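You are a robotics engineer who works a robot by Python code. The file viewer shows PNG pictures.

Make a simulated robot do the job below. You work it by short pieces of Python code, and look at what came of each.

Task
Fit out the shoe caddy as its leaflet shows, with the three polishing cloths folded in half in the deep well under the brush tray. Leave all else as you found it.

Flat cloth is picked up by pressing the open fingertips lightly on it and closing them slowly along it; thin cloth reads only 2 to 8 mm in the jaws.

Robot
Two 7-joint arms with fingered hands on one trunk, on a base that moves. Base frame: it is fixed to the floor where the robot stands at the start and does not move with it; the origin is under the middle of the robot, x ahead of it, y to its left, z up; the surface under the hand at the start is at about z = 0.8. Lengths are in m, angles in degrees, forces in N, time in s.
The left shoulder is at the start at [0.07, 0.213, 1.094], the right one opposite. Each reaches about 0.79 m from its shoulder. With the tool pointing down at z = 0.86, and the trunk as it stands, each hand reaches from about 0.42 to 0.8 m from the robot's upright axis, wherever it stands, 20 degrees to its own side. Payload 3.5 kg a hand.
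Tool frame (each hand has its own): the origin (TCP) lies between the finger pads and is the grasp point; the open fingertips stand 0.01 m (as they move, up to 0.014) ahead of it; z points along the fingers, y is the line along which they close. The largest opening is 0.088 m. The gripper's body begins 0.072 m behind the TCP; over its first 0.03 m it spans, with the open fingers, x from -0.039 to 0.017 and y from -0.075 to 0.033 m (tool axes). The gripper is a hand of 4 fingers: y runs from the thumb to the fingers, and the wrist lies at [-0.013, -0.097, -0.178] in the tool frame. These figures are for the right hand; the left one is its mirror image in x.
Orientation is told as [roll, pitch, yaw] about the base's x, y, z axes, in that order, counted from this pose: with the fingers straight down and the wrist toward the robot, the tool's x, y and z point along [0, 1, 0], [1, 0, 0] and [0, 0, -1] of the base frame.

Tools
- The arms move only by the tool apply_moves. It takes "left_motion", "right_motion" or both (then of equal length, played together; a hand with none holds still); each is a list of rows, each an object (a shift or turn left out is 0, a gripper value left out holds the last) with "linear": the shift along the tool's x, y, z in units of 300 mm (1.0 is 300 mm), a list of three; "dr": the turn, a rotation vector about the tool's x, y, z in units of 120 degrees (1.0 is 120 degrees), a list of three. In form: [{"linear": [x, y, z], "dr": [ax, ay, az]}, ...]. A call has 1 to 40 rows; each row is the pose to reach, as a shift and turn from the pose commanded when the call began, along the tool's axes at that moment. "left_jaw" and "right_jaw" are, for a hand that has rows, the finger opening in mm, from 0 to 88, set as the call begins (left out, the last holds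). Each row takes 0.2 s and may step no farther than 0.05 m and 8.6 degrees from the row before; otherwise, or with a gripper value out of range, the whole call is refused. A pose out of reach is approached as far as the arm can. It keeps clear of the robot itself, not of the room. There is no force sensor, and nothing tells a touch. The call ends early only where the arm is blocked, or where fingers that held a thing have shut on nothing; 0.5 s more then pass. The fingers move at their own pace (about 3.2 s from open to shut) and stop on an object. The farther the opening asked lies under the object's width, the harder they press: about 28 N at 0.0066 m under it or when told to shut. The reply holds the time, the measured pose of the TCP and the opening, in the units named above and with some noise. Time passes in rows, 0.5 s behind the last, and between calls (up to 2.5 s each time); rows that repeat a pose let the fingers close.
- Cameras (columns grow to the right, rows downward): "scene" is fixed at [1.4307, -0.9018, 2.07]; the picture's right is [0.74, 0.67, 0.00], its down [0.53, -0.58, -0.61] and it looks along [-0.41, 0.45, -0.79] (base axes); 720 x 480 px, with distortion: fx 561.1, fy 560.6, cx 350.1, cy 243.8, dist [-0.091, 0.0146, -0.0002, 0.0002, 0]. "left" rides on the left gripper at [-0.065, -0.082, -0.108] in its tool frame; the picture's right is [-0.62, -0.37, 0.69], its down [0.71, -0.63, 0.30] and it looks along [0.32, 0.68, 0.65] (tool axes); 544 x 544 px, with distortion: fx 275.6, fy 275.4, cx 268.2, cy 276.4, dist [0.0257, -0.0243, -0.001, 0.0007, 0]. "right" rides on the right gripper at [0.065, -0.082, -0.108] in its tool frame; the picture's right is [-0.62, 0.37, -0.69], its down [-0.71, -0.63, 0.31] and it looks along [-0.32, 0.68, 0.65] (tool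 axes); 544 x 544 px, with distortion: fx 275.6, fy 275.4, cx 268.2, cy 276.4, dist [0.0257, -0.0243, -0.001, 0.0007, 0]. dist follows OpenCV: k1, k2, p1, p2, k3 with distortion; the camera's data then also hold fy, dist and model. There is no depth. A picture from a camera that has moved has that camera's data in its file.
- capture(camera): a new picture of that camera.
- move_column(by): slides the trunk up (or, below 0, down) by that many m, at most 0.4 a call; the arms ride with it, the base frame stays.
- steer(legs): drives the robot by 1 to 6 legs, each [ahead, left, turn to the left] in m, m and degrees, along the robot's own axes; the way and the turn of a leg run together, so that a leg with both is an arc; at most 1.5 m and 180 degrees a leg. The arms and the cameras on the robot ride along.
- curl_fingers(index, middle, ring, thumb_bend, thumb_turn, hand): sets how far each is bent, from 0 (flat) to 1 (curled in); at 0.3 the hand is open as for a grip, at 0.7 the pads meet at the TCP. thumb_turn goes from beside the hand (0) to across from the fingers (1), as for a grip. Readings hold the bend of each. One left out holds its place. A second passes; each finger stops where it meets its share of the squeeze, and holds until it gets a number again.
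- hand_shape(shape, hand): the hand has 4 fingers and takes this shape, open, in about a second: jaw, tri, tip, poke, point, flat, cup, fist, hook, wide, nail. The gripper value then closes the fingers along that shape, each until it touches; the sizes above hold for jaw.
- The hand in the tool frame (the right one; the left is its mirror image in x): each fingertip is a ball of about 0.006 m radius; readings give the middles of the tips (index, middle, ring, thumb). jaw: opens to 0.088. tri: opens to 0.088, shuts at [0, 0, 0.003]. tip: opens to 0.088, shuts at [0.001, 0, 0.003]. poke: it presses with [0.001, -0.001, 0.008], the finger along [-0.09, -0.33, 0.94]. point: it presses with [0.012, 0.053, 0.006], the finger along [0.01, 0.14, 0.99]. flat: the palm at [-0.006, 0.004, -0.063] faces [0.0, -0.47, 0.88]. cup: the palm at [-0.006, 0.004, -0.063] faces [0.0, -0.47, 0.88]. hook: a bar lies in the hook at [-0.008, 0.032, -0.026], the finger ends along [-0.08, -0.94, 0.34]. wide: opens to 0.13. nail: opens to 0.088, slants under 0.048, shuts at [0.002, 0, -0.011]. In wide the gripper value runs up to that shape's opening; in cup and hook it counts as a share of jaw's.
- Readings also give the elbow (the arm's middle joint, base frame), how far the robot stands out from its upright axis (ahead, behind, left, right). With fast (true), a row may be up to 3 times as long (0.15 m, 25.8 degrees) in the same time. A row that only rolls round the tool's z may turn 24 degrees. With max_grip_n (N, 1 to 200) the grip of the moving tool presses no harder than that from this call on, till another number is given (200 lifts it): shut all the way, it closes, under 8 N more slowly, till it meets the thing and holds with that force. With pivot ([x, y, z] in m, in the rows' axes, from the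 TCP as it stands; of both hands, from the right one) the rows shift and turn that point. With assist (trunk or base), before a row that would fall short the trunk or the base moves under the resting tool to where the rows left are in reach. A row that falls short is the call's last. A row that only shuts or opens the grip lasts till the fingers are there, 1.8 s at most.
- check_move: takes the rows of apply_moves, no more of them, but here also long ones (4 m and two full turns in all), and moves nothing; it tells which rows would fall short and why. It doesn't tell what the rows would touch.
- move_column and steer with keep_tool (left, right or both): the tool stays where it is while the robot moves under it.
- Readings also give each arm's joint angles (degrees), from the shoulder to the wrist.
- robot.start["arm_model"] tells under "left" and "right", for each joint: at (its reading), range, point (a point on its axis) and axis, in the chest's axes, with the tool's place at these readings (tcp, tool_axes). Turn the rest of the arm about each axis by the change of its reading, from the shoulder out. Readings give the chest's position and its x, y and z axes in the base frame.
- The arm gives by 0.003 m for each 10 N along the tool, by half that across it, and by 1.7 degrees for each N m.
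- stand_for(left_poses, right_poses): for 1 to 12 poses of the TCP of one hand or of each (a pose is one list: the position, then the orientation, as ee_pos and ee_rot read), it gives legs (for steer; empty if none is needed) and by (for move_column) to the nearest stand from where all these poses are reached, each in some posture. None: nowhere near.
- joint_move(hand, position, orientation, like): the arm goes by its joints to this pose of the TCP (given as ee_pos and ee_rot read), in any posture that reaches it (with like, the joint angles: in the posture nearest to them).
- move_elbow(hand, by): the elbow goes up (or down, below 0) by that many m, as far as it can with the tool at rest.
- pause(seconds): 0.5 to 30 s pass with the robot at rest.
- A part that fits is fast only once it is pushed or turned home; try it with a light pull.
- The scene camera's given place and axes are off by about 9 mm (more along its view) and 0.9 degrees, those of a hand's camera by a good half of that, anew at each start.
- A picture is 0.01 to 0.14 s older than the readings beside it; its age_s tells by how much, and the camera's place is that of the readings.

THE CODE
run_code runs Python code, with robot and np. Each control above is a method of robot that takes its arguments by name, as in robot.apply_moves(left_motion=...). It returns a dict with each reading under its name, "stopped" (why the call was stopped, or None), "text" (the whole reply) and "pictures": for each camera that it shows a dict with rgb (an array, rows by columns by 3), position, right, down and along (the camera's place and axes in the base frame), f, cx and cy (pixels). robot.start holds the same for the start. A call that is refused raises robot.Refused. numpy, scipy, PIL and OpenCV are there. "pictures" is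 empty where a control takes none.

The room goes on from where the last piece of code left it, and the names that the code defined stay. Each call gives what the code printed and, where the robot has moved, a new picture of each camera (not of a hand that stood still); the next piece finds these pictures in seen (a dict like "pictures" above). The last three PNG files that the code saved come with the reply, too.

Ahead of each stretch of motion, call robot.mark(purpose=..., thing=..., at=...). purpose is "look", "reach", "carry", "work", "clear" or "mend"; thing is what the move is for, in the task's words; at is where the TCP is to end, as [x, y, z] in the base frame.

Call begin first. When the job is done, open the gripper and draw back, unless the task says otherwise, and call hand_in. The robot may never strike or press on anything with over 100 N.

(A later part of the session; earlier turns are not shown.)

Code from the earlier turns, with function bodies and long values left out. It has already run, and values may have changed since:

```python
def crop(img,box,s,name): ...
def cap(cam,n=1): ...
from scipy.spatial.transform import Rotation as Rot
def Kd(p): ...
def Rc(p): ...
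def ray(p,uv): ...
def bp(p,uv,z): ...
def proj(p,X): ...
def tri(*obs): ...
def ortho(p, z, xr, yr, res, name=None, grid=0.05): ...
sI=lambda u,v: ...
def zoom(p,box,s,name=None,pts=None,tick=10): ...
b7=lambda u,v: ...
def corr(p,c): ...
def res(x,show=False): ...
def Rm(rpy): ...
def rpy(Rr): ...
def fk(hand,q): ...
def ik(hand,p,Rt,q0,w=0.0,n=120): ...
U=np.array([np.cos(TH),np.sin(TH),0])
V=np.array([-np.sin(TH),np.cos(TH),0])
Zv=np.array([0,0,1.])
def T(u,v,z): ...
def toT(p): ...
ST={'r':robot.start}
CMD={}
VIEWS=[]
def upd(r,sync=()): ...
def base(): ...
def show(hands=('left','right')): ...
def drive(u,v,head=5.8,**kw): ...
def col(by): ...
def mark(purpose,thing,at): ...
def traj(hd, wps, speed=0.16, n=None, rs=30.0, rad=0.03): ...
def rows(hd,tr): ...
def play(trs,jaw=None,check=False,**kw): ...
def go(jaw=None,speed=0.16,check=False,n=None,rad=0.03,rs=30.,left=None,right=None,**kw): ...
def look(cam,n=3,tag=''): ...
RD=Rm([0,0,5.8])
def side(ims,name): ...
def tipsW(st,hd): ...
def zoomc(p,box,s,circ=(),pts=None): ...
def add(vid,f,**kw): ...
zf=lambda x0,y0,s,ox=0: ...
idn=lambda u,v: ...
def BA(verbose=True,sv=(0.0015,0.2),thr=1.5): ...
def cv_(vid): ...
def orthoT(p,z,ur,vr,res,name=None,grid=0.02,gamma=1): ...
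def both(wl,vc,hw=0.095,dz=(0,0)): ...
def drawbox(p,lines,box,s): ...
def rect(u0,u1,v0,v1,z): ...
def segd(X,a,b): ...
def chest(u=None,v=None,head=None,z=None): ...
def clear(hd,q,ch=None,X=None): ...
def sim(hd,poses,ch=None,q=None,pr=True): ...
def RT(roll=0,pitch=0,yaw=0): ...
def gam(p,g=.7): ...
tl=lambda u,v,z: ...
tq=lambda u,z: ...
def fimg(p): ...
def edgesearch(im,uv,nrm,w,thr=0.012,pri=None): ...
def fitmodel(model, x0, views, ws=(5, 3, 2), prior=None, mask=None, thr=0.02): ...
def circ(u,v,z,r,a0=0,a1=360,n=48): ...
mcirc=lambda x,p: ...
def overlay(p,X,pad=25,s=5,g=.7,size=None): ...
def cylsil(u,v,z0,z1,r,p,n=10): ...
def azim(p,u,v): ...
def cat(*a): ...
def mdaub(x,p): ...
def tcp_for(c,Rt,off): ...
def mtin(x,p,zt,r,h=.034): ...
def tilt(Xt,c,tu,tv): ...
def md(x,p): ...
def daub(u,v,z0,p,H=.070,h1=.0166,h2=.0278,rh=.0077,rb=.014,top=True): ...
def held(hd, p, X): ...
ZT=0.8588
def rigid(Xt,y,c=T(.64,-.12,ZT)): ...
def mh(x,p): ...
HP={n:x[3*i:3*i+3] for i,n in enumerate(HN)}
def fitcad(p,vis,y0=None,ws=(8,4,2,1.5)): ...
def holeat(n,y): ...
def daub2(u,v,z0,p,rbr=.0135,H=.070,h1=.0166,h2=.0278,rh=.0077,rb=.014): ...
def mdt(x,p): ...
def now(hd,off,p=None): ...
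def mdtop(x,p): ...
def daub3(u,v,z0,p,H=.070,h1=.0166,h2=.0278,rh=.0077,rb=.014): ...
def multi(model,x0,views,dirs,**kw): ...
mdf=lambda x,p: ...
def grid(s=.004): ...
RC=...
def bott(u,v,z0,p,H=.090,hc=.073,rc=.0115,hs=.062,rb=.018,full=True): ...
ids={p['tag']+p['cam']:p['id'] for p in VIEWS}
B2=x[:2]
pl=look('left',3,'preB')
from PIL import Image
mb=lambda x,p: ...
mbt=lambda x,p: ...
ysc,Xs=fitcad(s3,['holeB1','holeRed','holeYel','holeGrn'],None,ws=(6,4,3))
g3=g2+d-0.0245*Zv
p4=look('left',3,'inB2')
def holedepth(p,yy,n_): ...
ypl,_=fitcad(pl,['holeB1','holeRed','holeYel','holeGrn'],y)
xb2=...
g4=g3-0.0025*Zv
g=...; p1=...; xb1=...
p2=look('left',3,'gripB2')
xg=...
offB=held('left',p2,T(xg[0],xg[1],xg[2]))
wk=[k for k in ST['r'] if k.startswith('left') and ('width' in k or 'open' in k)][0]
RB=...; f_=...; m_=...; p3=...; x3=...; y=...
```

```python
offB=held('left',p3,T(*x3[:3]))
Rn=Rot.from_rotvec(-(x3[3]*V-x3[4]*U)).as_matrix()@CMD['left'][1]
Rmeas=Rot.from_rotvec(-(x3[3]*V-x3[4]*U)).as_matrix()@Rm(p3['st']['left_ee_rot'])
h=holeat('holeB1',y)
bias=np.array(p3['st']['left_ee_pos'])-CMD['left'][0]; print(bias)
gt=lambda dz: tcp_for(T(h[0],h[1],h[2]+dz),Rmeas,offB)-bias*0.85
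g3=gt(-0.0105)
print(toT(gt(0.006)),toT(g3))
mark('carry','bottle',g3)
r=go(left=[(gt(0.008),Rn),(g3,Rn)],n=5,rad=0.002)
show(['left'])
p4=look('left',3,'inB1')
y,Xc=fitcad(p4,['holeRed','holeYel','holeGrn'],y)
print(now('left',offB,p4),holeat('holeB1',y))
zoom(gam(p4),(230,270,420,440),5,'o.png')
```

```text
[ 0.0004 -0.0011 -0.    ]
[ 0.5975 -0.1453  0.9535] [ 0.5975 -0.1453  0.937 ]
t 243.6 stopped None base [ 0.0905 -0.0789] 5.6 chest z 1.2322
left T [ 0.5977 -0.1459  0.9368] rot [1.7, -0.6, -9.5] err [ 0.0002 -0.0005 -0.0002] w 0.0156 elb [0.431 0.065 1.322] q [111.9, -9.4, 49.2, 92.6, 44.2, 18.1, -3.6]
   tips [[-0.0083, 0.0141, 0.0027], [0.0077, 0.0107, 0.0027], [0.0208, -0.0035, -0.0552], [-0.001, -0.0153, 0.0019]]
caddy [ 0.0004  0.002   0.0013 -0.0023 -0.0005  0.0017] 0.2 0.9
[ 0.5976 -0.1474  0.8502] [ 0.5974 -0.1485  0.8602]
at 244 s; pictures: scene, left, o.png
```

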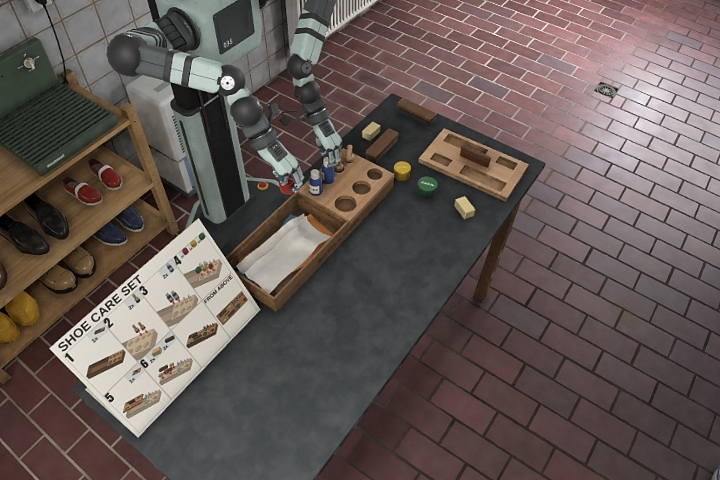

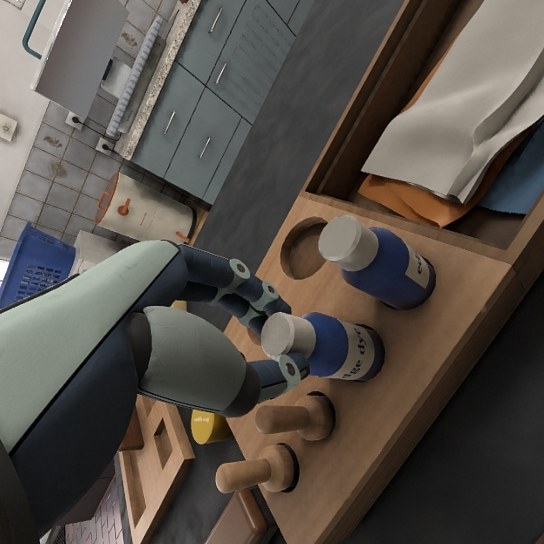

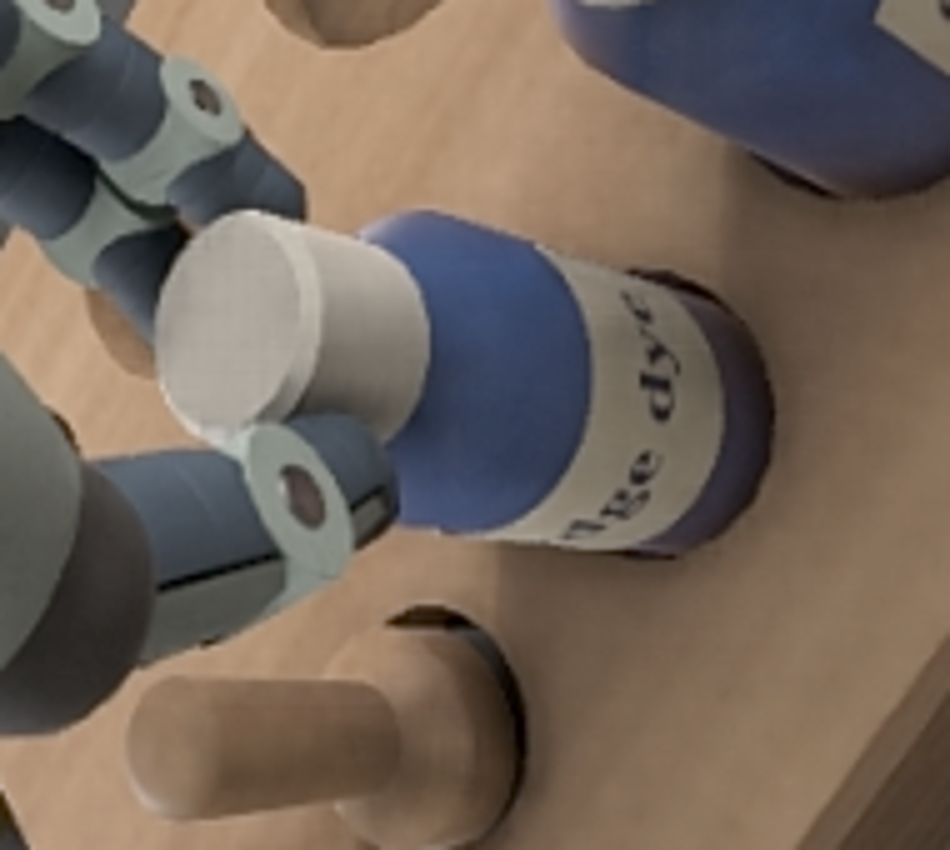

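```python
print(robot.start['arm_model']['left'])
for bu,bv,cz in [(0.2,-0.079,1.232),(0.25,-0.05,1.232),(0.3,-0.03,1.232)]:
    ch=chest(bu,bv,5.8,cz); print('---',bu,bv,cz)
    sim('left',[(T(.7315,.052,.9),RT(0,0,-5)),(T(.7315,.052,.823),RT(0,0,-5)),(T(.6955,-.116,.87),RT(0,0,-15)),(T(.831,.039,.823),RT(0,0,-5)),(T(.696,-.195,.87),RT(0,0,-20)),(T(.8,.1,.95),RT(0,0,-40)),(T(.89,.229,.9),RT(0,0,-86)),(T(.89,.229,.83),RT(0,0,-86))],ch=ch)
    sim('right',[(T(.695,-.048,.95),RT(0,4,20)),(T(.695,-.048,.87),RT(0,4,20)),(T(.96,.05,.82),RT(0,0,30))],ch=ch)
```

```text
{'at': [150.64, 40.3, 49.08, 107.41, 60.9, -9.95, -26.69], 'range': [[-66.0, 170.0], [-23.0, 147.0], [-147.0, 147.0], [2.0, 144.0], [-84.0, 84.0], [-115.0, 115.0], [-172.0, 172.0]], 'point': [[0.067, 0.1454, 0.0003], [0.067, 0.2129, 0.0003], [0.0999, 0.2702, 0.0593], [0.2002, 0.3871, 0.1999], [0.3642, 0.2352, 0.1977], [0.416, 0.2406, 0.1476], [0.4492, 0.2405, 0.1037]], 'axis': [[0.0, -1.0, 0.0], [-0.8729, 0.0, 0.4879], [-0.3721, -0.6468, -0.6657], [0.4529, 0.4996, -0.7385], [0.5975, 0.4447, 0.6673], [0.358, -0.8925, 0.2743], [-0.6035, 0.003, 0.7974]], 'slides': [False, False, False, False, False, False, False], 'tcp': [0.5133, 0.2274, -0.03], 'tool_axes': [[0.0002, 1.0, -0.0036], [1.0, -0.0002, 0.0021], [0.0021, -0.0036, -1.0]]}
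--- 0.2 -0.079 1.232
left [0.732 0.052 0.9  ] e 0.0 [112.  17.  33. 104.  28.  26. -16.] elb [0.54 0.21 1.32] clr [0.739 0.63  0.617 0.607 0.602]
left [0.732 0.052 0.823] e 0.0 [ 99.  15.  31.  94.  21.  30. -20.] elb [0.56 0.19 1.25] clr [0.73  0.628 0.614 0.604 0.599]
left [ 0.696 -0.116  0.87 ] e 0.0 [101.  -5.  45.  93.  38.  27.  -9.] elb [0.56 0.09 1.27] clr [0.653 0.473 0.462 0.443 0.431]
left [0.831 0.039 0.823] e 0.0 [ 91.   7.  33.  64.  21.  10. -26.] elb [0.56 0.15 1.22] clr [0.701 0.619 0.611 0.601 0.598]
left [ 0.696 -0.195  0.87 ] e 0.0 [ 98. -16.  48.  79.  39.  20. -13.] elb [0.55 0.03 1.25] clr [0.594 0.406 0.391 0.368 0.352]
left [0.8  0.1  0.95] e 0.0 [114.  26.  26.  83.   3. -12. -61.] elb [0.52 0.25 1.32] clr [0.741 0.752 0.734 0.694 0.664]
left [0.89  0.229 0.9  ] e 0.104 [  80.   17.   36.    8.    2.  -88. -110.] elb [0.55 0.21 1.16] clr [0.728 0.751 0.834 0.8   0.753]
left [0.89  0.229 0.83 ] e 0.146 [  81.   26.   42.   28.   24.  -73. -133.] elb [0.53 0.25 1.17] clr [0.74  0.793 0.848 0.817 0.774]
right [ 0.695 -0.048  0.95 ] e 0.0 [110.   3.  55.  98.  45.  16. -16.] elb [ 0.55 -0.28  1.32] clr [0.337 0.352 0.459 0.462 0.486]
right [ 0.695 -0.048  0.87 ] e 0.0 [100.   0.  49.  91.  38.  22. -20.] elb [ 0.56 -0.27  1.26] clr [0.318 0.328 0.444 0.456 0.481]
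right [0.96 0.05 0.82] e 0.123 [ 83. -17.  25.  33.   8.  -3. -31.] elb [ 0.54 -0.19  1.17] clr [0.343 0.361 0.462 0.494 0.539]
--- 0.25 -0.05 1.232
left [0.732 0.052 0.9  ] e 0.0 [112.  14.  36. 114.  36.  33.  -5.] elb [0.59 0.22 1.32] clr [0.749 0.625 0.617 0.607 0.602]
left [0.732 0.052 0.823] e 0.0 [100.  11.  32. 104.  28.  39. -10.] elb [0.61 0.2  1.26] clr [0.741 0.624 0.614 0.604 0.599]
left [ 0.696 -0.116  0.87 ] e 0.0 [101. -10.  50.  98.  48.  32.   1.] elb [0.6  0.09 1.27] clr [0.653 0.466 0.462 0.443 0.431]
left [0.831 0.039 0.823] e 0.0 [ 95.   7.  35.  78.  25.  21. -19.] elb [0.61 0.18 1.23] clr [0.727 0.624 0.611 0.601 0.598]
left [ 0.696 -0.195  0.87 ] e 0.0 [ 98. -21.  52.  83.  47.  25.  -5.] elb [0.58 0.04 1.25] clr [0.598 0.402 0.391 0.368 0.352]
left [0.8  0.1  0.95] e 0.0 [118.  29.  29.  98.   8.  -1. -61.] elb [0.56 0.29 1.33] clr [0.751 0.76  0.734 0.694 0.664]
left [0.89  0.229 0.9  ] e 0.05 [ 82.  24.  32.  21. -31. -75. -82.] elb [0.59 0.27 1.17] clr [0.751 0.814 0.894 0.826 0.775]
left [0.89  0.229 0.83 ] e 0.085 [  78.   19.   45.   21.   30.  -73. -138.] elb [0.59 0.24 1.15] clr [0.747 0.785 0.843 0.809 0.763]
right [ 0.695 -0.048  0.95 ] e 0.0 [113.   8.  54. 114.  47.  23.  -9.] elb [ 0.59 -0.28  1.33] clr [0.343 0.367 0.46  0.462 0.486]
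right [ 0.695 -0.048  0.87 ] e 0.0 [102.   5.  48. 106.  40.  31. -15.] elb [ 0.61 -0.27  1.27] clr [0.326 0.342 0.449 0.456 0.481]
right [0.96 0.05 0.82] e 0.064 [ 75. -21.  14.  17.   5. -16. -24.] elb [ 0.57 -0.15  1.13] clr [0.359 0.393 0.5   0.534 0.574]
--- 0.3 -0.03 1.232
left [0.732 0.052 0.9  ] e 0.0 [112.   8.  40. 122.  45.  39.  10.] elb [0.65 0.21 1.32] clr [0.753 0.614 0.615 0.607 0.602]
left [0.732 0.052 0.823] e 0.0 [ 99.   6.  34. 112.  37.  46.   3.] elb [0.66 0.2  1.26] clr [0.743 0.613 0.613 0.604 0.599]
left [ 0.696 -0.116  0.87 ] e 0.0 [100. -16.  53. 102.  57.  35.  13.] elb [0.64 0.08 1.26] clr [0.645 0.457 0.458 0.443 0.431]
left [0.831 0.039 0.823] e 0.0 [ 97.   5.  35.  90.  29.  29. -12.] elb [0.66 0.19 1.25] clr [0.741 0.624 0.611 0.601 0.598]
left [ 0.696 -0.195  0.87 ] e 0.0 [ 88. -20.  65.  85.  62.  36.  -6.] elb [0.63 0.06 1.21] clr [0.61  0.4   0.391 0.368 0.352]
left [0.8  0.1  0.95] e 0.0 [109.  42.  51. 110.  27.  10. -67.] elb [0.59 0.36 1.29] clr [0.756 0.77  0.734 0.694 0.664]
left [0.89  0.229 0.9  ] e 0.0 [  91.   28.   39.   42.   10.  -62. -117.] elb [0.64 0.3  1.22] clr [0.756 0.861 0.9   0.85  0.801]
left [0.89  0.229 0.83 ] e 0.0 [  71.   18.   42.   11.   -0.  -73. -112.] elb [0.63 0.25 1.12] clr [0.755 0.799 0.882 0.841 0.796]
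right [ 0.695 -0.048  0.95 ] e 0.0 [116.   8.  54. 126.  51.  29.   1.] elb [ 0.64 -0.26  1.35] clr [0.353 0.393 0.46  0.462 0.486]
right [ 0.695 -0.048  0.87 ] e 0.0 [103.   5.  47. 118.  43.  39.  -6.] elb [ 0.66 -0.25  1.28] clr [0.339 0.367 0.454 0.456 0.481]
right [0.96 0.05 0.82] e 0.025 [ 78. -17.  32.  27.  15. -11. -40.] elb [ 0.63 -0.14  1.15] clr [0.361 0.412 0.535 0.563 0.598]
at 244 s; pictures: none, as the robot has not moved
```

```python
pv=[cv_(ids[k]) if k in ids else None for k in []]
ids={v['tag']+v['cam']:v['id'] for v in VIEWS}
va=cv_(ids['preB2left']); vb=cv_(ids['preB1left'])
mt=lambda x,p: mtin(x,p,x[2],x[3],h=x[2]-0.7976)
res={}
for nm,x0 in (('yel',[.7315,.052,.832,.026]),('grn',[.831,.039,.832,.030])):
    xx,m_,f_=multi(mt,x0,[va],[np.array([a_,b_,0,0]) for a_ in(-.003,0,.003) for b_ in(-.003,0,.003)],ws=(4,2,1.5),prior=[.01,.01,.003,.001])
    print(nm,xx,m_,f_); res[nm]=xx
overlay(va,np.r_[mt(res['yel'],va)[0],mt(res['grn'],va)[0]],size=900,pad=15).save('o.png')
```

```text
yel [0.7299 0.0522 0.8336 0.0258] 0.22532473875416076 0.9682539682539683
grn [0.8298 0.0395 0.8338 0.0294] 0.17251985549596532 0.88
at 244 s; pictures: o.png
```

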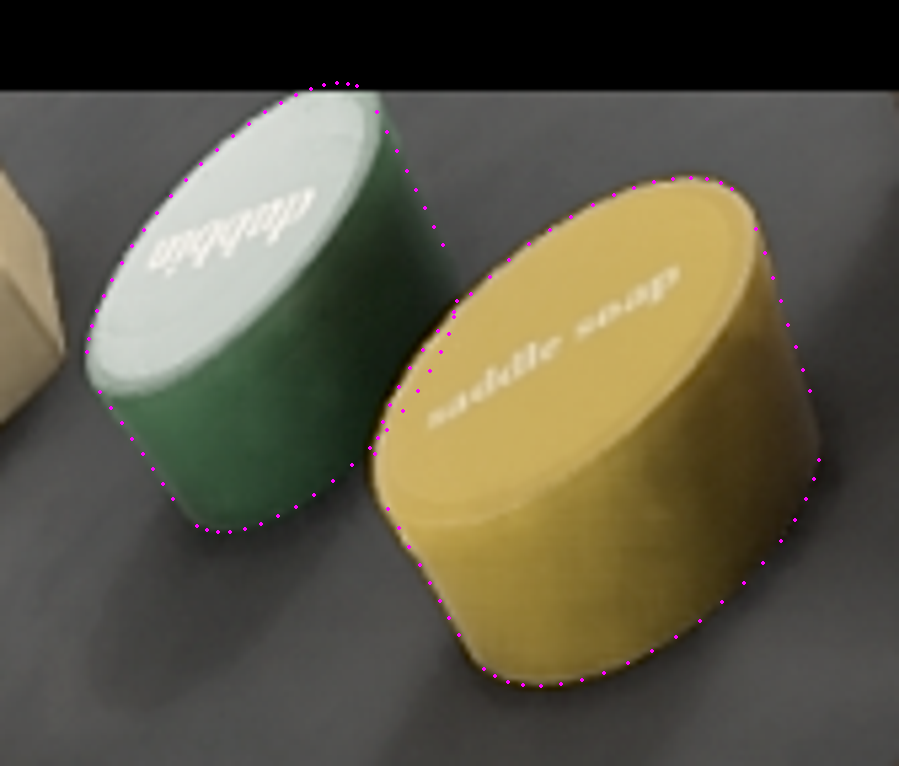

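```python
g4=g3-0.0025*Zv
mark('carry','bottle',g4)
r=go(left=[(g4,Rn)],n=1)
mark('clear','bottle',g4+0.04*Zv)
r=go(left=[(g4,Rn)],n=2,jaw=44)
show(['left'])
if ST['r'][wk]>0.03:
    t4=toT(g4); RY=RT(0,0,-20); yel=res['yel']; grn=res['grn']
    mark('reach','yellow tin',T(yel[0],yel[1],0.8276))
    r=go(left=[(T(t4[0],t4[1],0.98),Rn),(T(yel[0]-0.11,yel[1],0.97),RY)],speed=0.18,rad=0.03)
    r=drive(0.2005,-0.079,5.7)
    show()
    r=go(left=[(T(yel[0],yel[1],0.868),RY)],jaw=72,speed=0.14)
    show(['left'])
    p1=look('left',3,'hoverY'); s1=look('scene',3,'hoverY')
    xx,m_,f_=multi(mt,yel,[p1],[np.array([a_,b_,0,0]) for a_ in(-.004,0,.004) for b_ in(-.004,0,.004)],ws=(4,2,1.5),prior=[.01,.01,.001,.0005])
    print(xx,m_,f_)
    overlay(p1,mt(xx,p1)[0],size=700,pad=40).save('o.png')
```

```text
t 246.0 stopped None base [ 0.0905 -0.0789] 5.6 chest z 1.2322
left T [ 0.5973 -0.1461  0.9349] rot [1.6, -0.6, -9.5] err [-0.0002 -0.0008  0.0004] w 0.0432 elb [0.43  0.064 1.32 ] q [111.6, -9.5, 49.1, 92.4, 44.0, 18.3, -3.6]
   tips [[-0.0074, 0.0279, 0.0029], [0.0081, 0.028, 0.0028], [0.0211, -0.0061, -0.0467], [-0.0003, -0.0295, 0.0025]]
t 250.2 stopped None base [ 0.1982 -0.0772] 5.6 chest z 1.2319
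left T [0.7298 0.0541 0.9701] rot [0.0, 0.2, -14.0] err [0. 0. 0.] w 0.0433 elb [0.507 0.256 1.355] q [122.0, 27.5, 36.4, 109.8, 25.3, 15.5, -35.4]
   tips [[-0.0074, 0.0279, 0.0029], [0.0081, 0.028, 0.0028], [0.0211, -0.0061, -0.0467], [-0.0003, -0.0295, 0.0025]]
right T [ 0.7663 -0.3777  1.0793] rot [0.1, 4.1, 5.7] err [0. 0. 0.] w 0.036 elb [ 0.441 -0.487  1.369] q [133.9, 45.5, 41.6, 96.2, 48.9, -3.5, -41.2]
   tips [[0.007, 0.0256, 0.0041], [-0.0073, 0.0243, 0.0031], [-0.0204, -0.0035, -0.055], [0.0015, -0.0244, 0.0032]]
t 252.3 stopped None base [ 0.1982 -0.0772] 5.6 chest z 1.2318
left T [0.7302 0.0516 0.8672] rot [0.0, 0.2, -14.0] err [ 0.0003 -0.0006 -0.0008] w 0.0734 elb [0.54  0.237 1.284] q [105.8, 23.1, 32.7, 100.7, 14.7, 23.2, -40.7]
   tips [[-0.0077, 0.0422, 0.0035], [0.007, 0.0423, 0.0041], [0.0211, -0.0061, -0.0467], [-0.0001, -0.0431, 0.0026]]
[0.7301 0.0522 0.8331 0.0259] 0.17652068023671658 0.984375
at 252 s; pictures: scene, right, left, o.png
```

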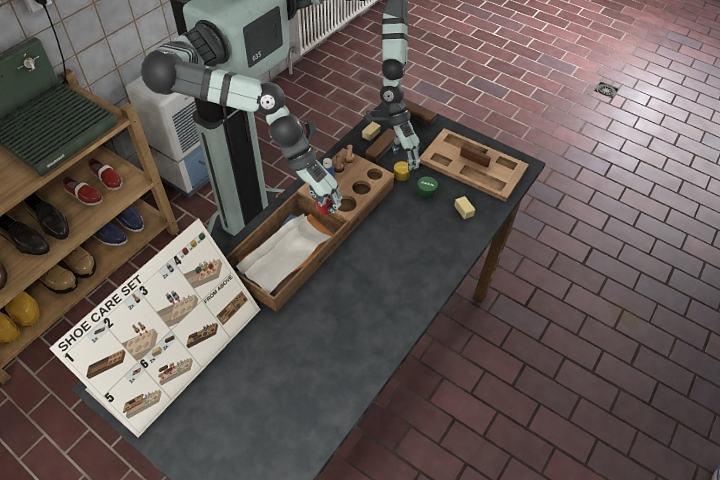

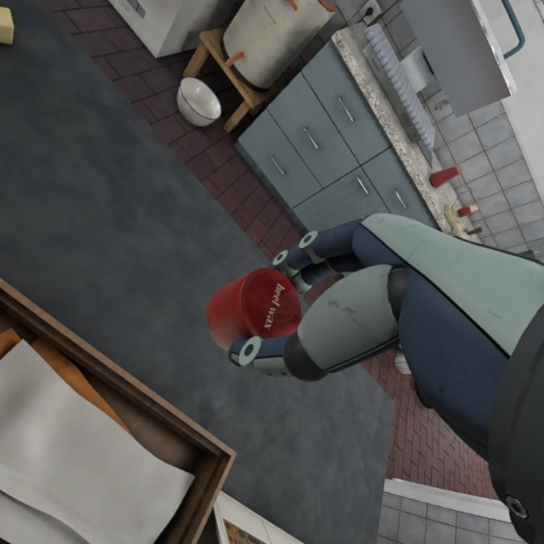

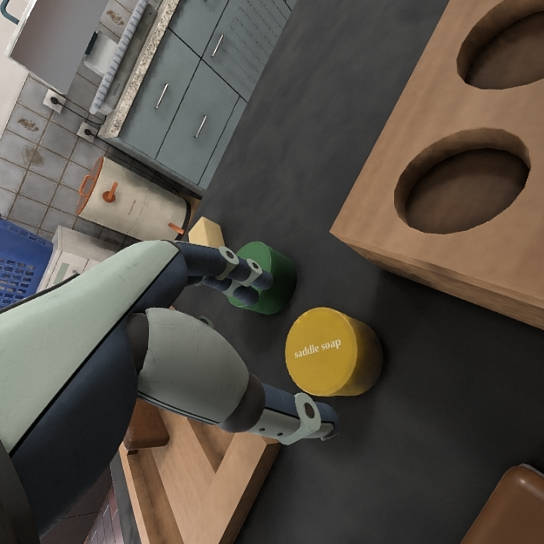

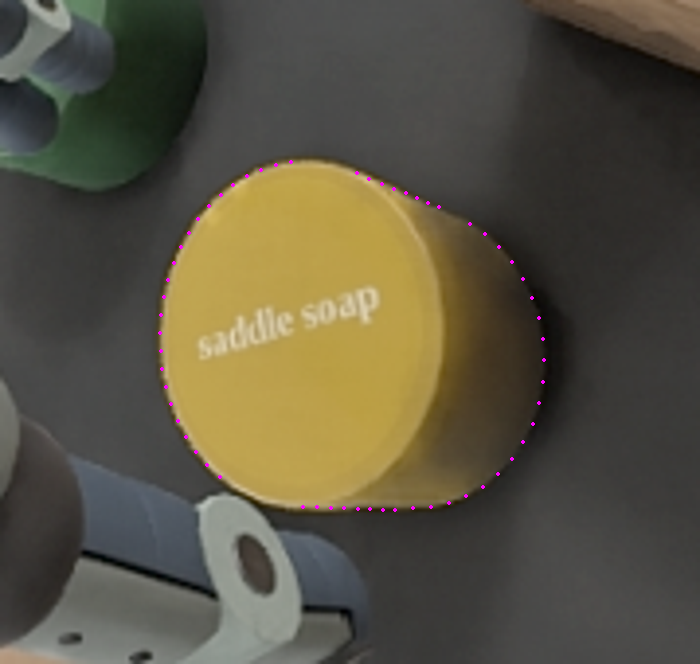

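```python
g=T(xx[0]-0.0002,xx[1]+0.0005,0.8277)
mark('reach','yellow tin',g)
r=go(left=[(g,RY)],speed=0.1)
r=go(left=[(g,RY)],jaw=0,n=2,max_grip_n=12)
show(['left'])
p2=look('left',3,'gripY')
def mtt(r0,h0=0.0357):
    def m(x,p): return tilt(mtin(x,p,x[2]+h0,r0,h=h0),T(x[0],x[1],x[2]),x[3],x[4])
    return m
mY=mtt(0.0259)
xg,m_,f_=multi(mY,[xx[0],xx[1],0.7975,0,0],[p2],[np.array([a_,b_,0,0,0]) for a_ in(-.0015,0,.0015) for b_ in(-.0015,0,.0015)],ws=(4,2,1.5),prior=[.01,.01,.0007,.02,.02])
offT=held('left',p2,T(*xg[:3])); print(xg,m_,f_,offT)
overlay(p2,mY(xg,p2)[0],size=600,pad=40).save('o1.png')
if 0.038<ST['r'][wk]<0.052 and f_>0.7:
    h=holeat('holeYel',y)
    g2=tcp_for(T(h[0],h[1]+0.001,h[2]+0.013),RY,offT); t2=toT(g2); print(t2)
    mark('carry','yellow tin',g2-0.03*Zv)
    r=go(left=[(T(xx[0],xx[1],0.925),RY),(T(t2[0]+0.005,t2[1],0.925),RY),(g2,RY)],speed=0.15,rad=0.025)
    show(['left'])
    p3=look('left',3,'overY'); s3=look('scene',3,'overY')
    y,Xc=fitcad(p3,['holeRed','holeGrn'],y)
    b0=now('left',offT,p3); print(b0)
    x3,m_,f_=multi(mY,[*b0,0,0],[p3],[np.array([a_,b_,0,0,0]) for a_ in(-.0015,0,.0015) for b_ in(-.0015,0,.0015)],ws=(4,2,1.5),prior=[.01,.01,.0007,.03,.03])
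    print(x3,m_,f_,'hole',holeat('holeYel',y))
    overlay(p3,np.r_[mY(x3,p3)[0],rigid(circ(*HP['holeYel'][:2],ZT,HP['holeYel'][2]),y)[0]],size=800,pad=40).save('o.png')
```

```text
t 255.8 stopped None base [ 0.1982 -0.0772] 5.6 chest z 1.2311
left T [0.7301 0.0519 0.827 ] rot [0.1, 0.2, -14.0] err [ 0.0002 -0.0008 -0.0007] w 0.0447 elb [0.545 0.232 1.251] q [98.9, 22.1, 32.6, 95.6, 11.1, 24.6, -43.6]
   tips [[-0.0069, 0.0261, 0.0032], [0.008, 0.0249, 0.0026], [0.0214, -0.0057, -0.0509], [-0.0006, -0.0322, 0.003]]
[ 0.729   0.0532  0.7976  0.003  -0.0053] 0.17845961178742112 0.9423076923076923 [ 0.0008 -0.0014  0.0294]
[ 0.697  -0.1143  0.9026]
t 258.9 stopped None base [ 0.1982 -0.0772] 5.6 chest z 1.2314
left T [ 0.6976 -0.1155  0.9021] rot [-0.1, 0.0, -14.5] err [ 0.0006 -0.0012 -0.0005] w 0.0445 elb [0.554 0.11  1.297] q [106.6, -0.9, 47.5, 97.6, 36.7, 24.8, -14.8]
   tips [[-0.0069, 0.0261, 0.0032], [0.008, 0.0249, 0.0026], [0.0203, -0.0038, -0.0548], [-0.0006, -0.0322, 0.003]]
caddy [-0.0006  0.0016  0.0021 -0.0024 -0.0072  0.0018] 0.18 0.94
[ 0.6966 -0.1143  0.8727]
[ 0.6962 -0.1148  0.8726  0.0083 -0.0018] 0.1977500962687062 0.9215686274509803 hole [ 0.6949 -0.1145  0.8613]
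at 259 s; pictures: scene, left, o1.png, o.png
```

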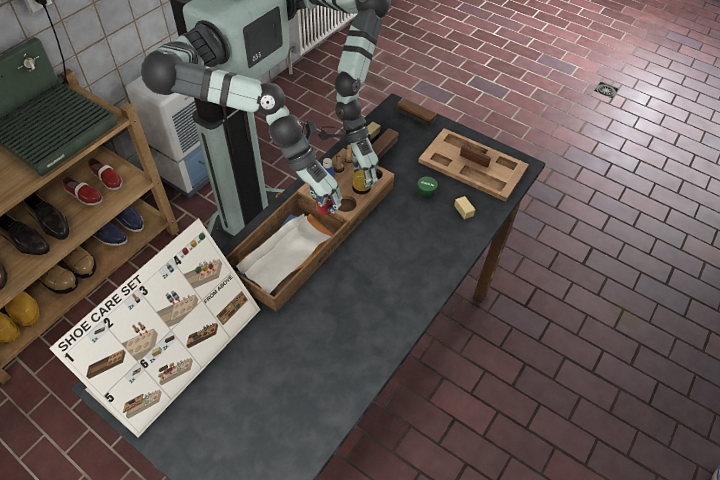

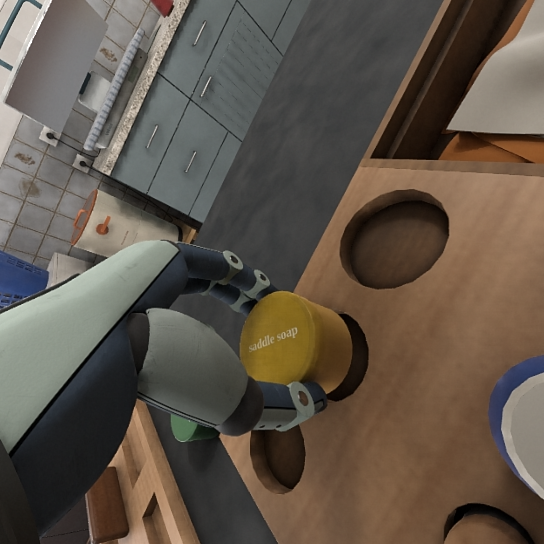

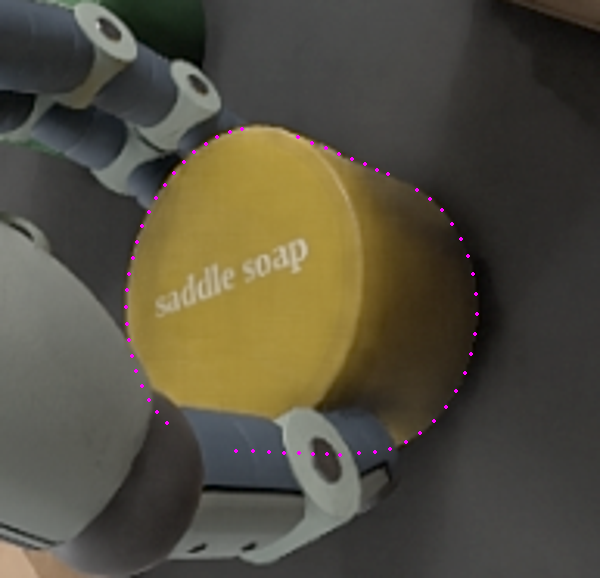

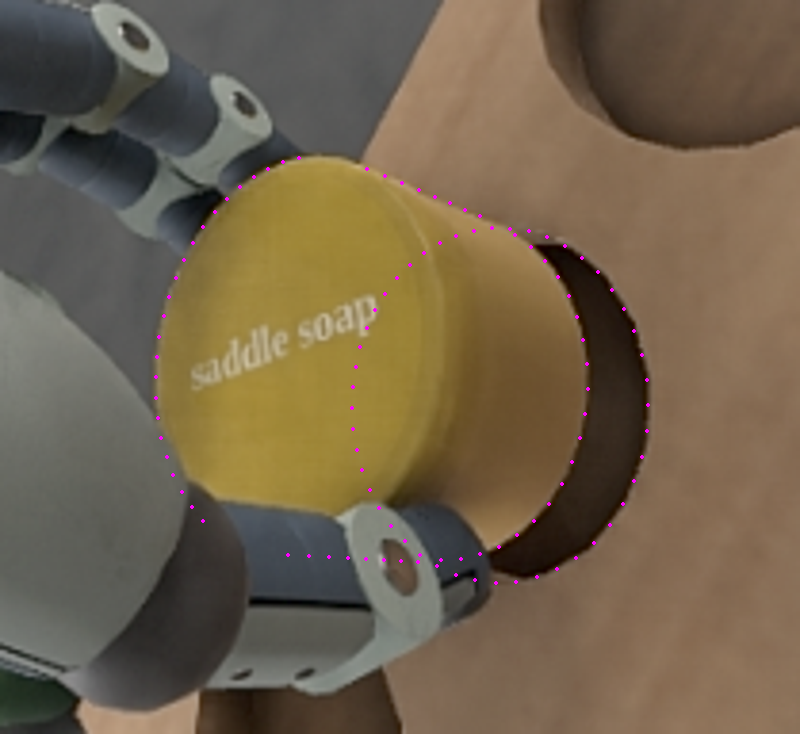

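```python
def holefit(p,n_,yy,span=70,extra=None):
    c=holeat(n_,yy); a=azim(p,c[0],c[1])
    mod=lambda x,q: circ(x[0],x[1],c[2],HP[n_][2],a-span,a+span,40)
    xh,m_,f_,_=fitmodel(mod,c[:2],[p],ws=(3,2,1.5),prior=[.002,.002]); print('holefit',xh,round(m_,2),round(f_,2),'vs',c)
    return np.r_[xh,c[2]],mod(xh,p)[0]
hc_,Xh=holefit(p3,'holeYel',y)
overlay(p3,np.r_[Xc,Xh],size=1000,pad=10).save('o.png')
xs,m_,f_=multi(mY,[x3[0],x3[1]-.0015,x3[2]-.0022,0,0],[s3],[np.array([a_,b_,0,0,0]) for a_ in(-.003,0,.003) for b_ in(-.003,0,.003)],ws=(4,3),prior=[.01,.01,.0003,.002,.002])
print(xs,m_,f_,holeat('holeYel',ysc))
overlay(s3,np.r_[mY(xs,s3)[0][::2],rigid(circ(*HP['holeYel'][:2],ZT,HP['holeYel'][2],n=20),ysc)[0]],size=700,pad=12).save('o2.png')
```

```text
holefit [ 0.6948 -0.1147] 0.17 0.98 vs [ 0.6949 -0.1145  0.8613]
[ 0.6959 -0.116   0.8704 -0.     -0.    ] 0.11095353136698853 0.9365079365079365 [ 0.6954 -0.1161  0.859 ]
at 259 s; pictures: o.png, o2.png
```

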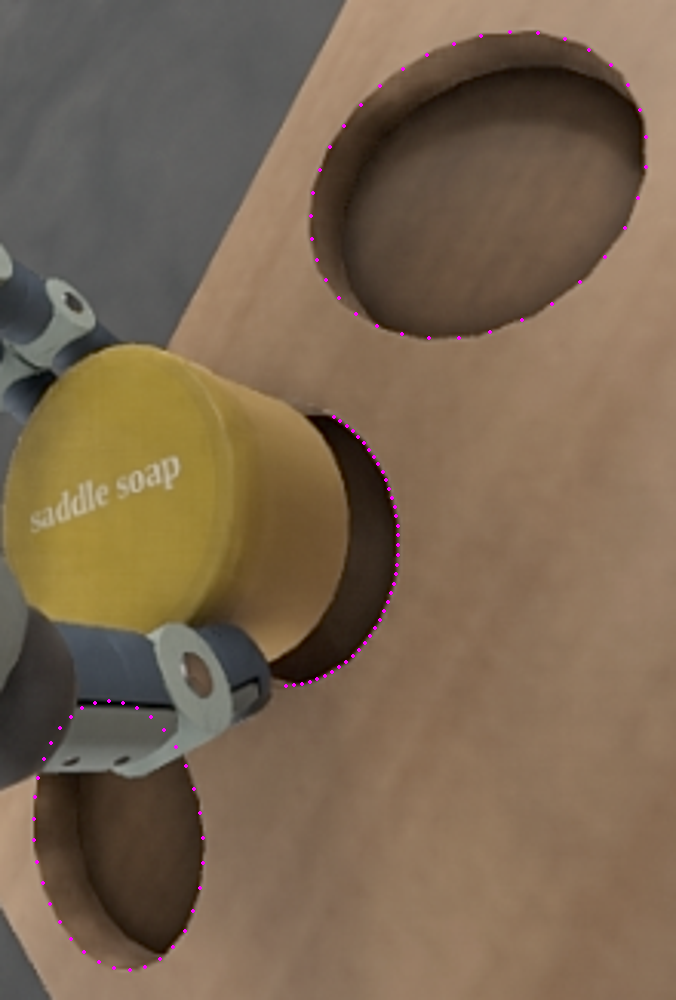

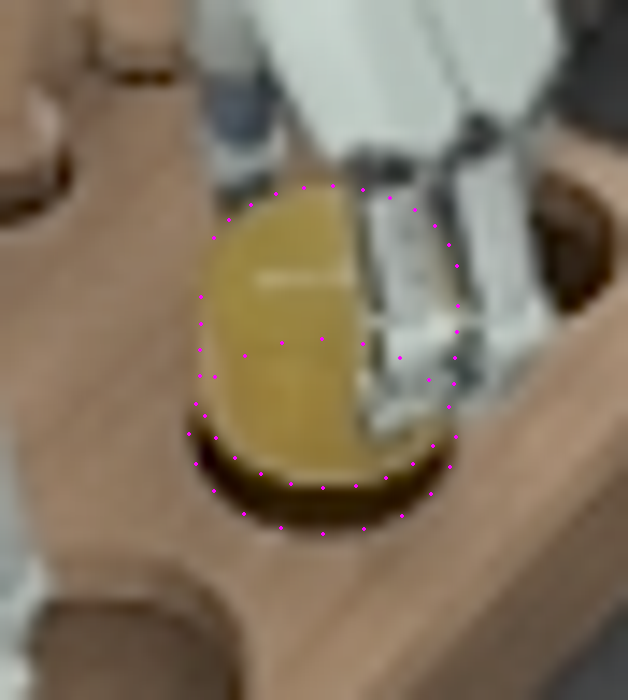

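```python
d=-0.001*U
g3=g2+d-0.0285*Zv
mark('carry','yellow tin',g3)
r=go(left=[(g2+d-0.005*Zv,RY),(g3,RY)],n=5,rad=0.002)
show(['left'])
p4=look('left',3,'inY')
print(now('left',offT,p4))
zoom(gam(p4),(210,260,400,440),5,'o.png')
```

```text
t 260.2 stopped None base [ 0.1982 -0.0772] 5.6 chest z 1.2315
left T [ 0.6961 -0.1157  0.8768] rot [-0.2, -0.2, -14.5] err [ 0.0001 -0.0014  0.0027] w 0.0445 elb [0.557 0.104 1.278] q [103.0, -2.1, 45.3, 95.1, 34.1, 26.7, -16.1]
   tips [[-0.0069, 0.0261, 0.0032], [0.008, 0.0249, 0.0026], [0.0203, -0.0038, -0.0548], [0.0003, -0.0329, 0.0031]]
[ 0.6951 -0.1147  0.8473]
at 260 s; pictures: scene, left, o.png
```

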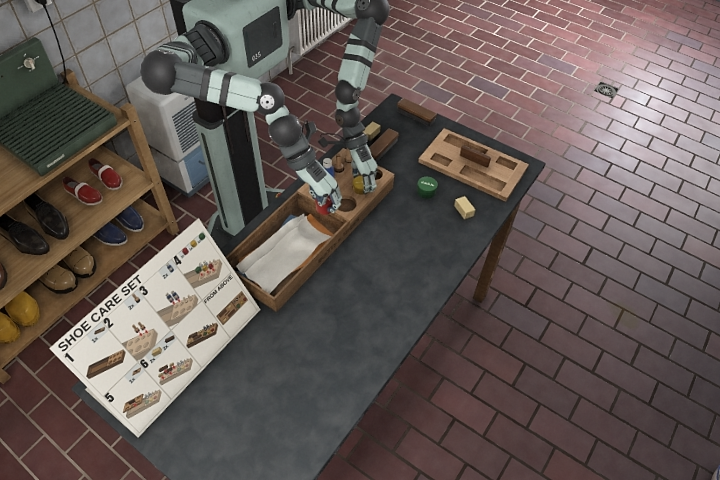

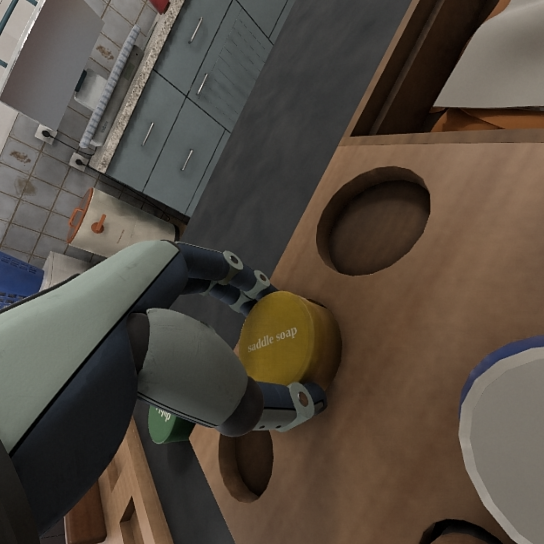

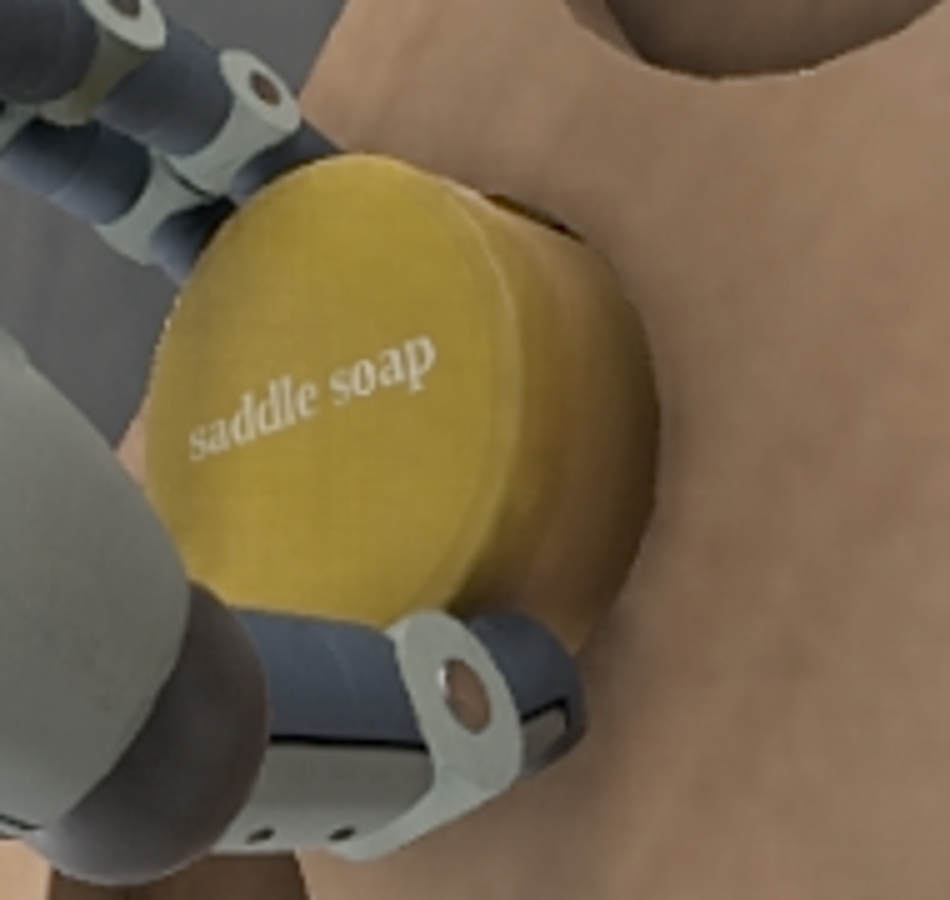

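```python
g4=g3+0.003*Zv
mark('clear','yellow tin',g4+0.04*Zv)
r=go(left=[(g4,RY)],n=2,jaw=78)
show(['left'])
if ST['r'][wk]>0.06:
    t4=toT(g4)
    mark('reach','green tin',T(grn[0],grn[1],0.8277))
    r=go(left=[(T(t4[0],t4[1],0.915),RY),(T(grn[0],grn[1],0.905),RY),(T(grn[0],grn[1],0.862),RY)],speed=0.17,rad=0.025,jaw=80)
    show(['left'])
    p1=look('left',3,'hoverG'); s1=look('scene',3,'hoverG')
    xx,m_,f_=multi(mt,grn,[p1],[np.array([a_,b_,0,0]) for a_ in(-.003,0,.003) for b_ in(-.003,0,.003)],ws=(4,2,1.5),prior=[.01,.01,.001,.0005])
    print(xx,m_,f_)
    overlay(p1,mt(xx,p1)[0],size=700,pad=40).save('o.png')
    zoom(gam(s1),(290,130,410,230),8,'o2.png')
```

```text
t 261.1 stopped None base [ 0.1982 -0.0772] 5.6 chest z 1.2314
left T [ 0.6963 -0.1153  0.8766] rot [-0.1, 0.0, -14.5] err [ 0.0003 -0.0009 -0.0005] w 0.0495 elb [0.557 0.104 1.279] q [103.1, -2.1, 45.3, 95.2, 34.2, 26.6, -16.0]
   tips [[-0.0065, 0.0288, 0.0023], [0.0076, 0.0274, 0.0027], [0.0203, -0.0038, -0.0548], [-0.0005, -0.0358, 0.002]]
at 261 s; pictures: scene, left
```

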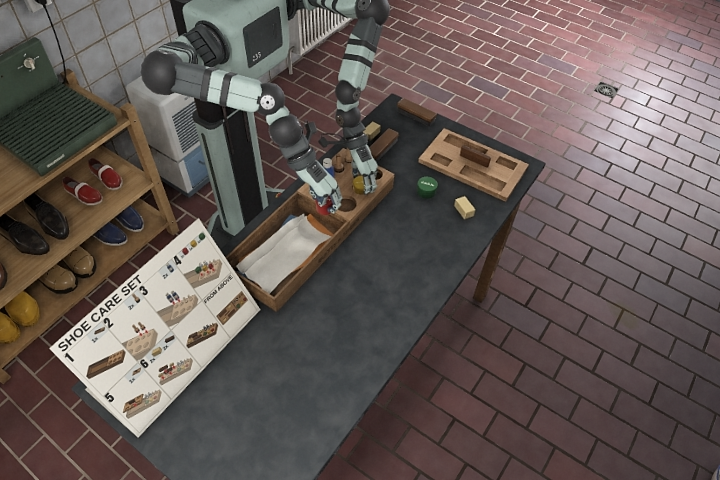

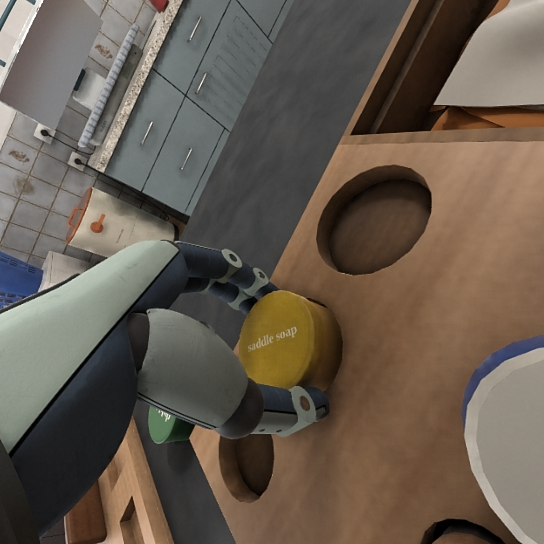

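```python
rr=robot.capture(camera='left'); print(rr.get(wk), [k for k in rr.keys()][:12])
w_=rr.get(wk)
if w_ is None or w_>0.06:
    t4=toT(g4)
    mark('reach','green tin',T(grn[0],grn[1],0.8277))
    r=go(left=[(T(t4[0],t4[1],0.92),RY),(T(grn[0],grn[1],0.91),RY),(T(grn[0],grn[1],0.862),RY)],speed=0.16,rad=0.025,jaw=81) if w_ is not None else None
    if r is not None:
        show(['left'])
        p1=look('left',3,'hoverG'); s1=look('scene',3,'hoverG')
        xx,m_,f_=multi(mt,grn,[p1],[np.array([a_,b_,0,0]) for a_ in(-.003,0,.003) for b_ in(-.003,0,.003)],ws=(4,2,1.5),prior=[.01,.01,.001,.0005])
        print(xx,m_,f_)
        overlay(p1,mt(xx,p1)[0],size=700,pad=40).save('o.png')
        zoom(gam(s1),(290,130,410,230),8,'o2.png')
    else:
        Image.fromarray(rr['pictures']['left']['rgb']).save('o.png')
```

```text
None ['stopped', 'text', 'taken', 'pictures']
at 261 s; pictures: o.png
```

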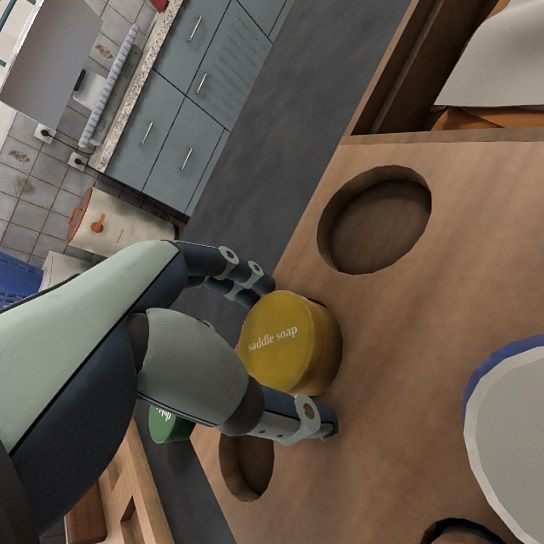

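```python
mark('reach','green tin',T(grn[0],grn[1],0.8277))
r=go(left=[(T(t4[0],t4[1],0.92),RY),(T(grn[0],grn[1],0.91),RY),(T(grn[0],grn[1],0.862),RY)],speed=0.16,rad=0.025,jaw=81)
show(['left'])
p1=look('left',3,'hoverG'); s1=look('scene',3,'hoverG')
xx,m_,f_=multi(mt,grn,[p1],[np.array([a_,b_,0,0]) for a_ in(-.003,0,.003) for b_ in(-.003,0,.003)],ws=(4,2,1.5),prior=[.01,.01,.001,.0005])
print(xx,m_,f_)
overlay(p1,mt(xx,p1)[0],size=700,pad=40).save('o.png')
zoom(gam(s1),(290,130,410,230),8,'o2.png')
```

```text
t 264.2 stopped None base [ 0.1982 -0.0772] 5.6 chest z 1.2318
left T [0.8306 0.0389 0.8618] rot [0.0, -0.1, -14.5] err [ 0.0008 -0.0007 -0.0002] w 0.0796 elb [0.557 0.189 1.248] q [97.8, 13.4, 34.3, 70.5, 13.4, 4.3, -41.8]
   tips [[-0.0077, 0.0464, 0.004], [0.0066, 0.046, 0.0043], [0.0213, -0.0054, -0.0473], [0.0002, -0.0473, 0.0024]]
[0.8286 0.0402 0.8337 0.0296] 0.13734785988473003 0.9818181818181818
at 264 s; pictures: scene, left, o.png, o2.png
```

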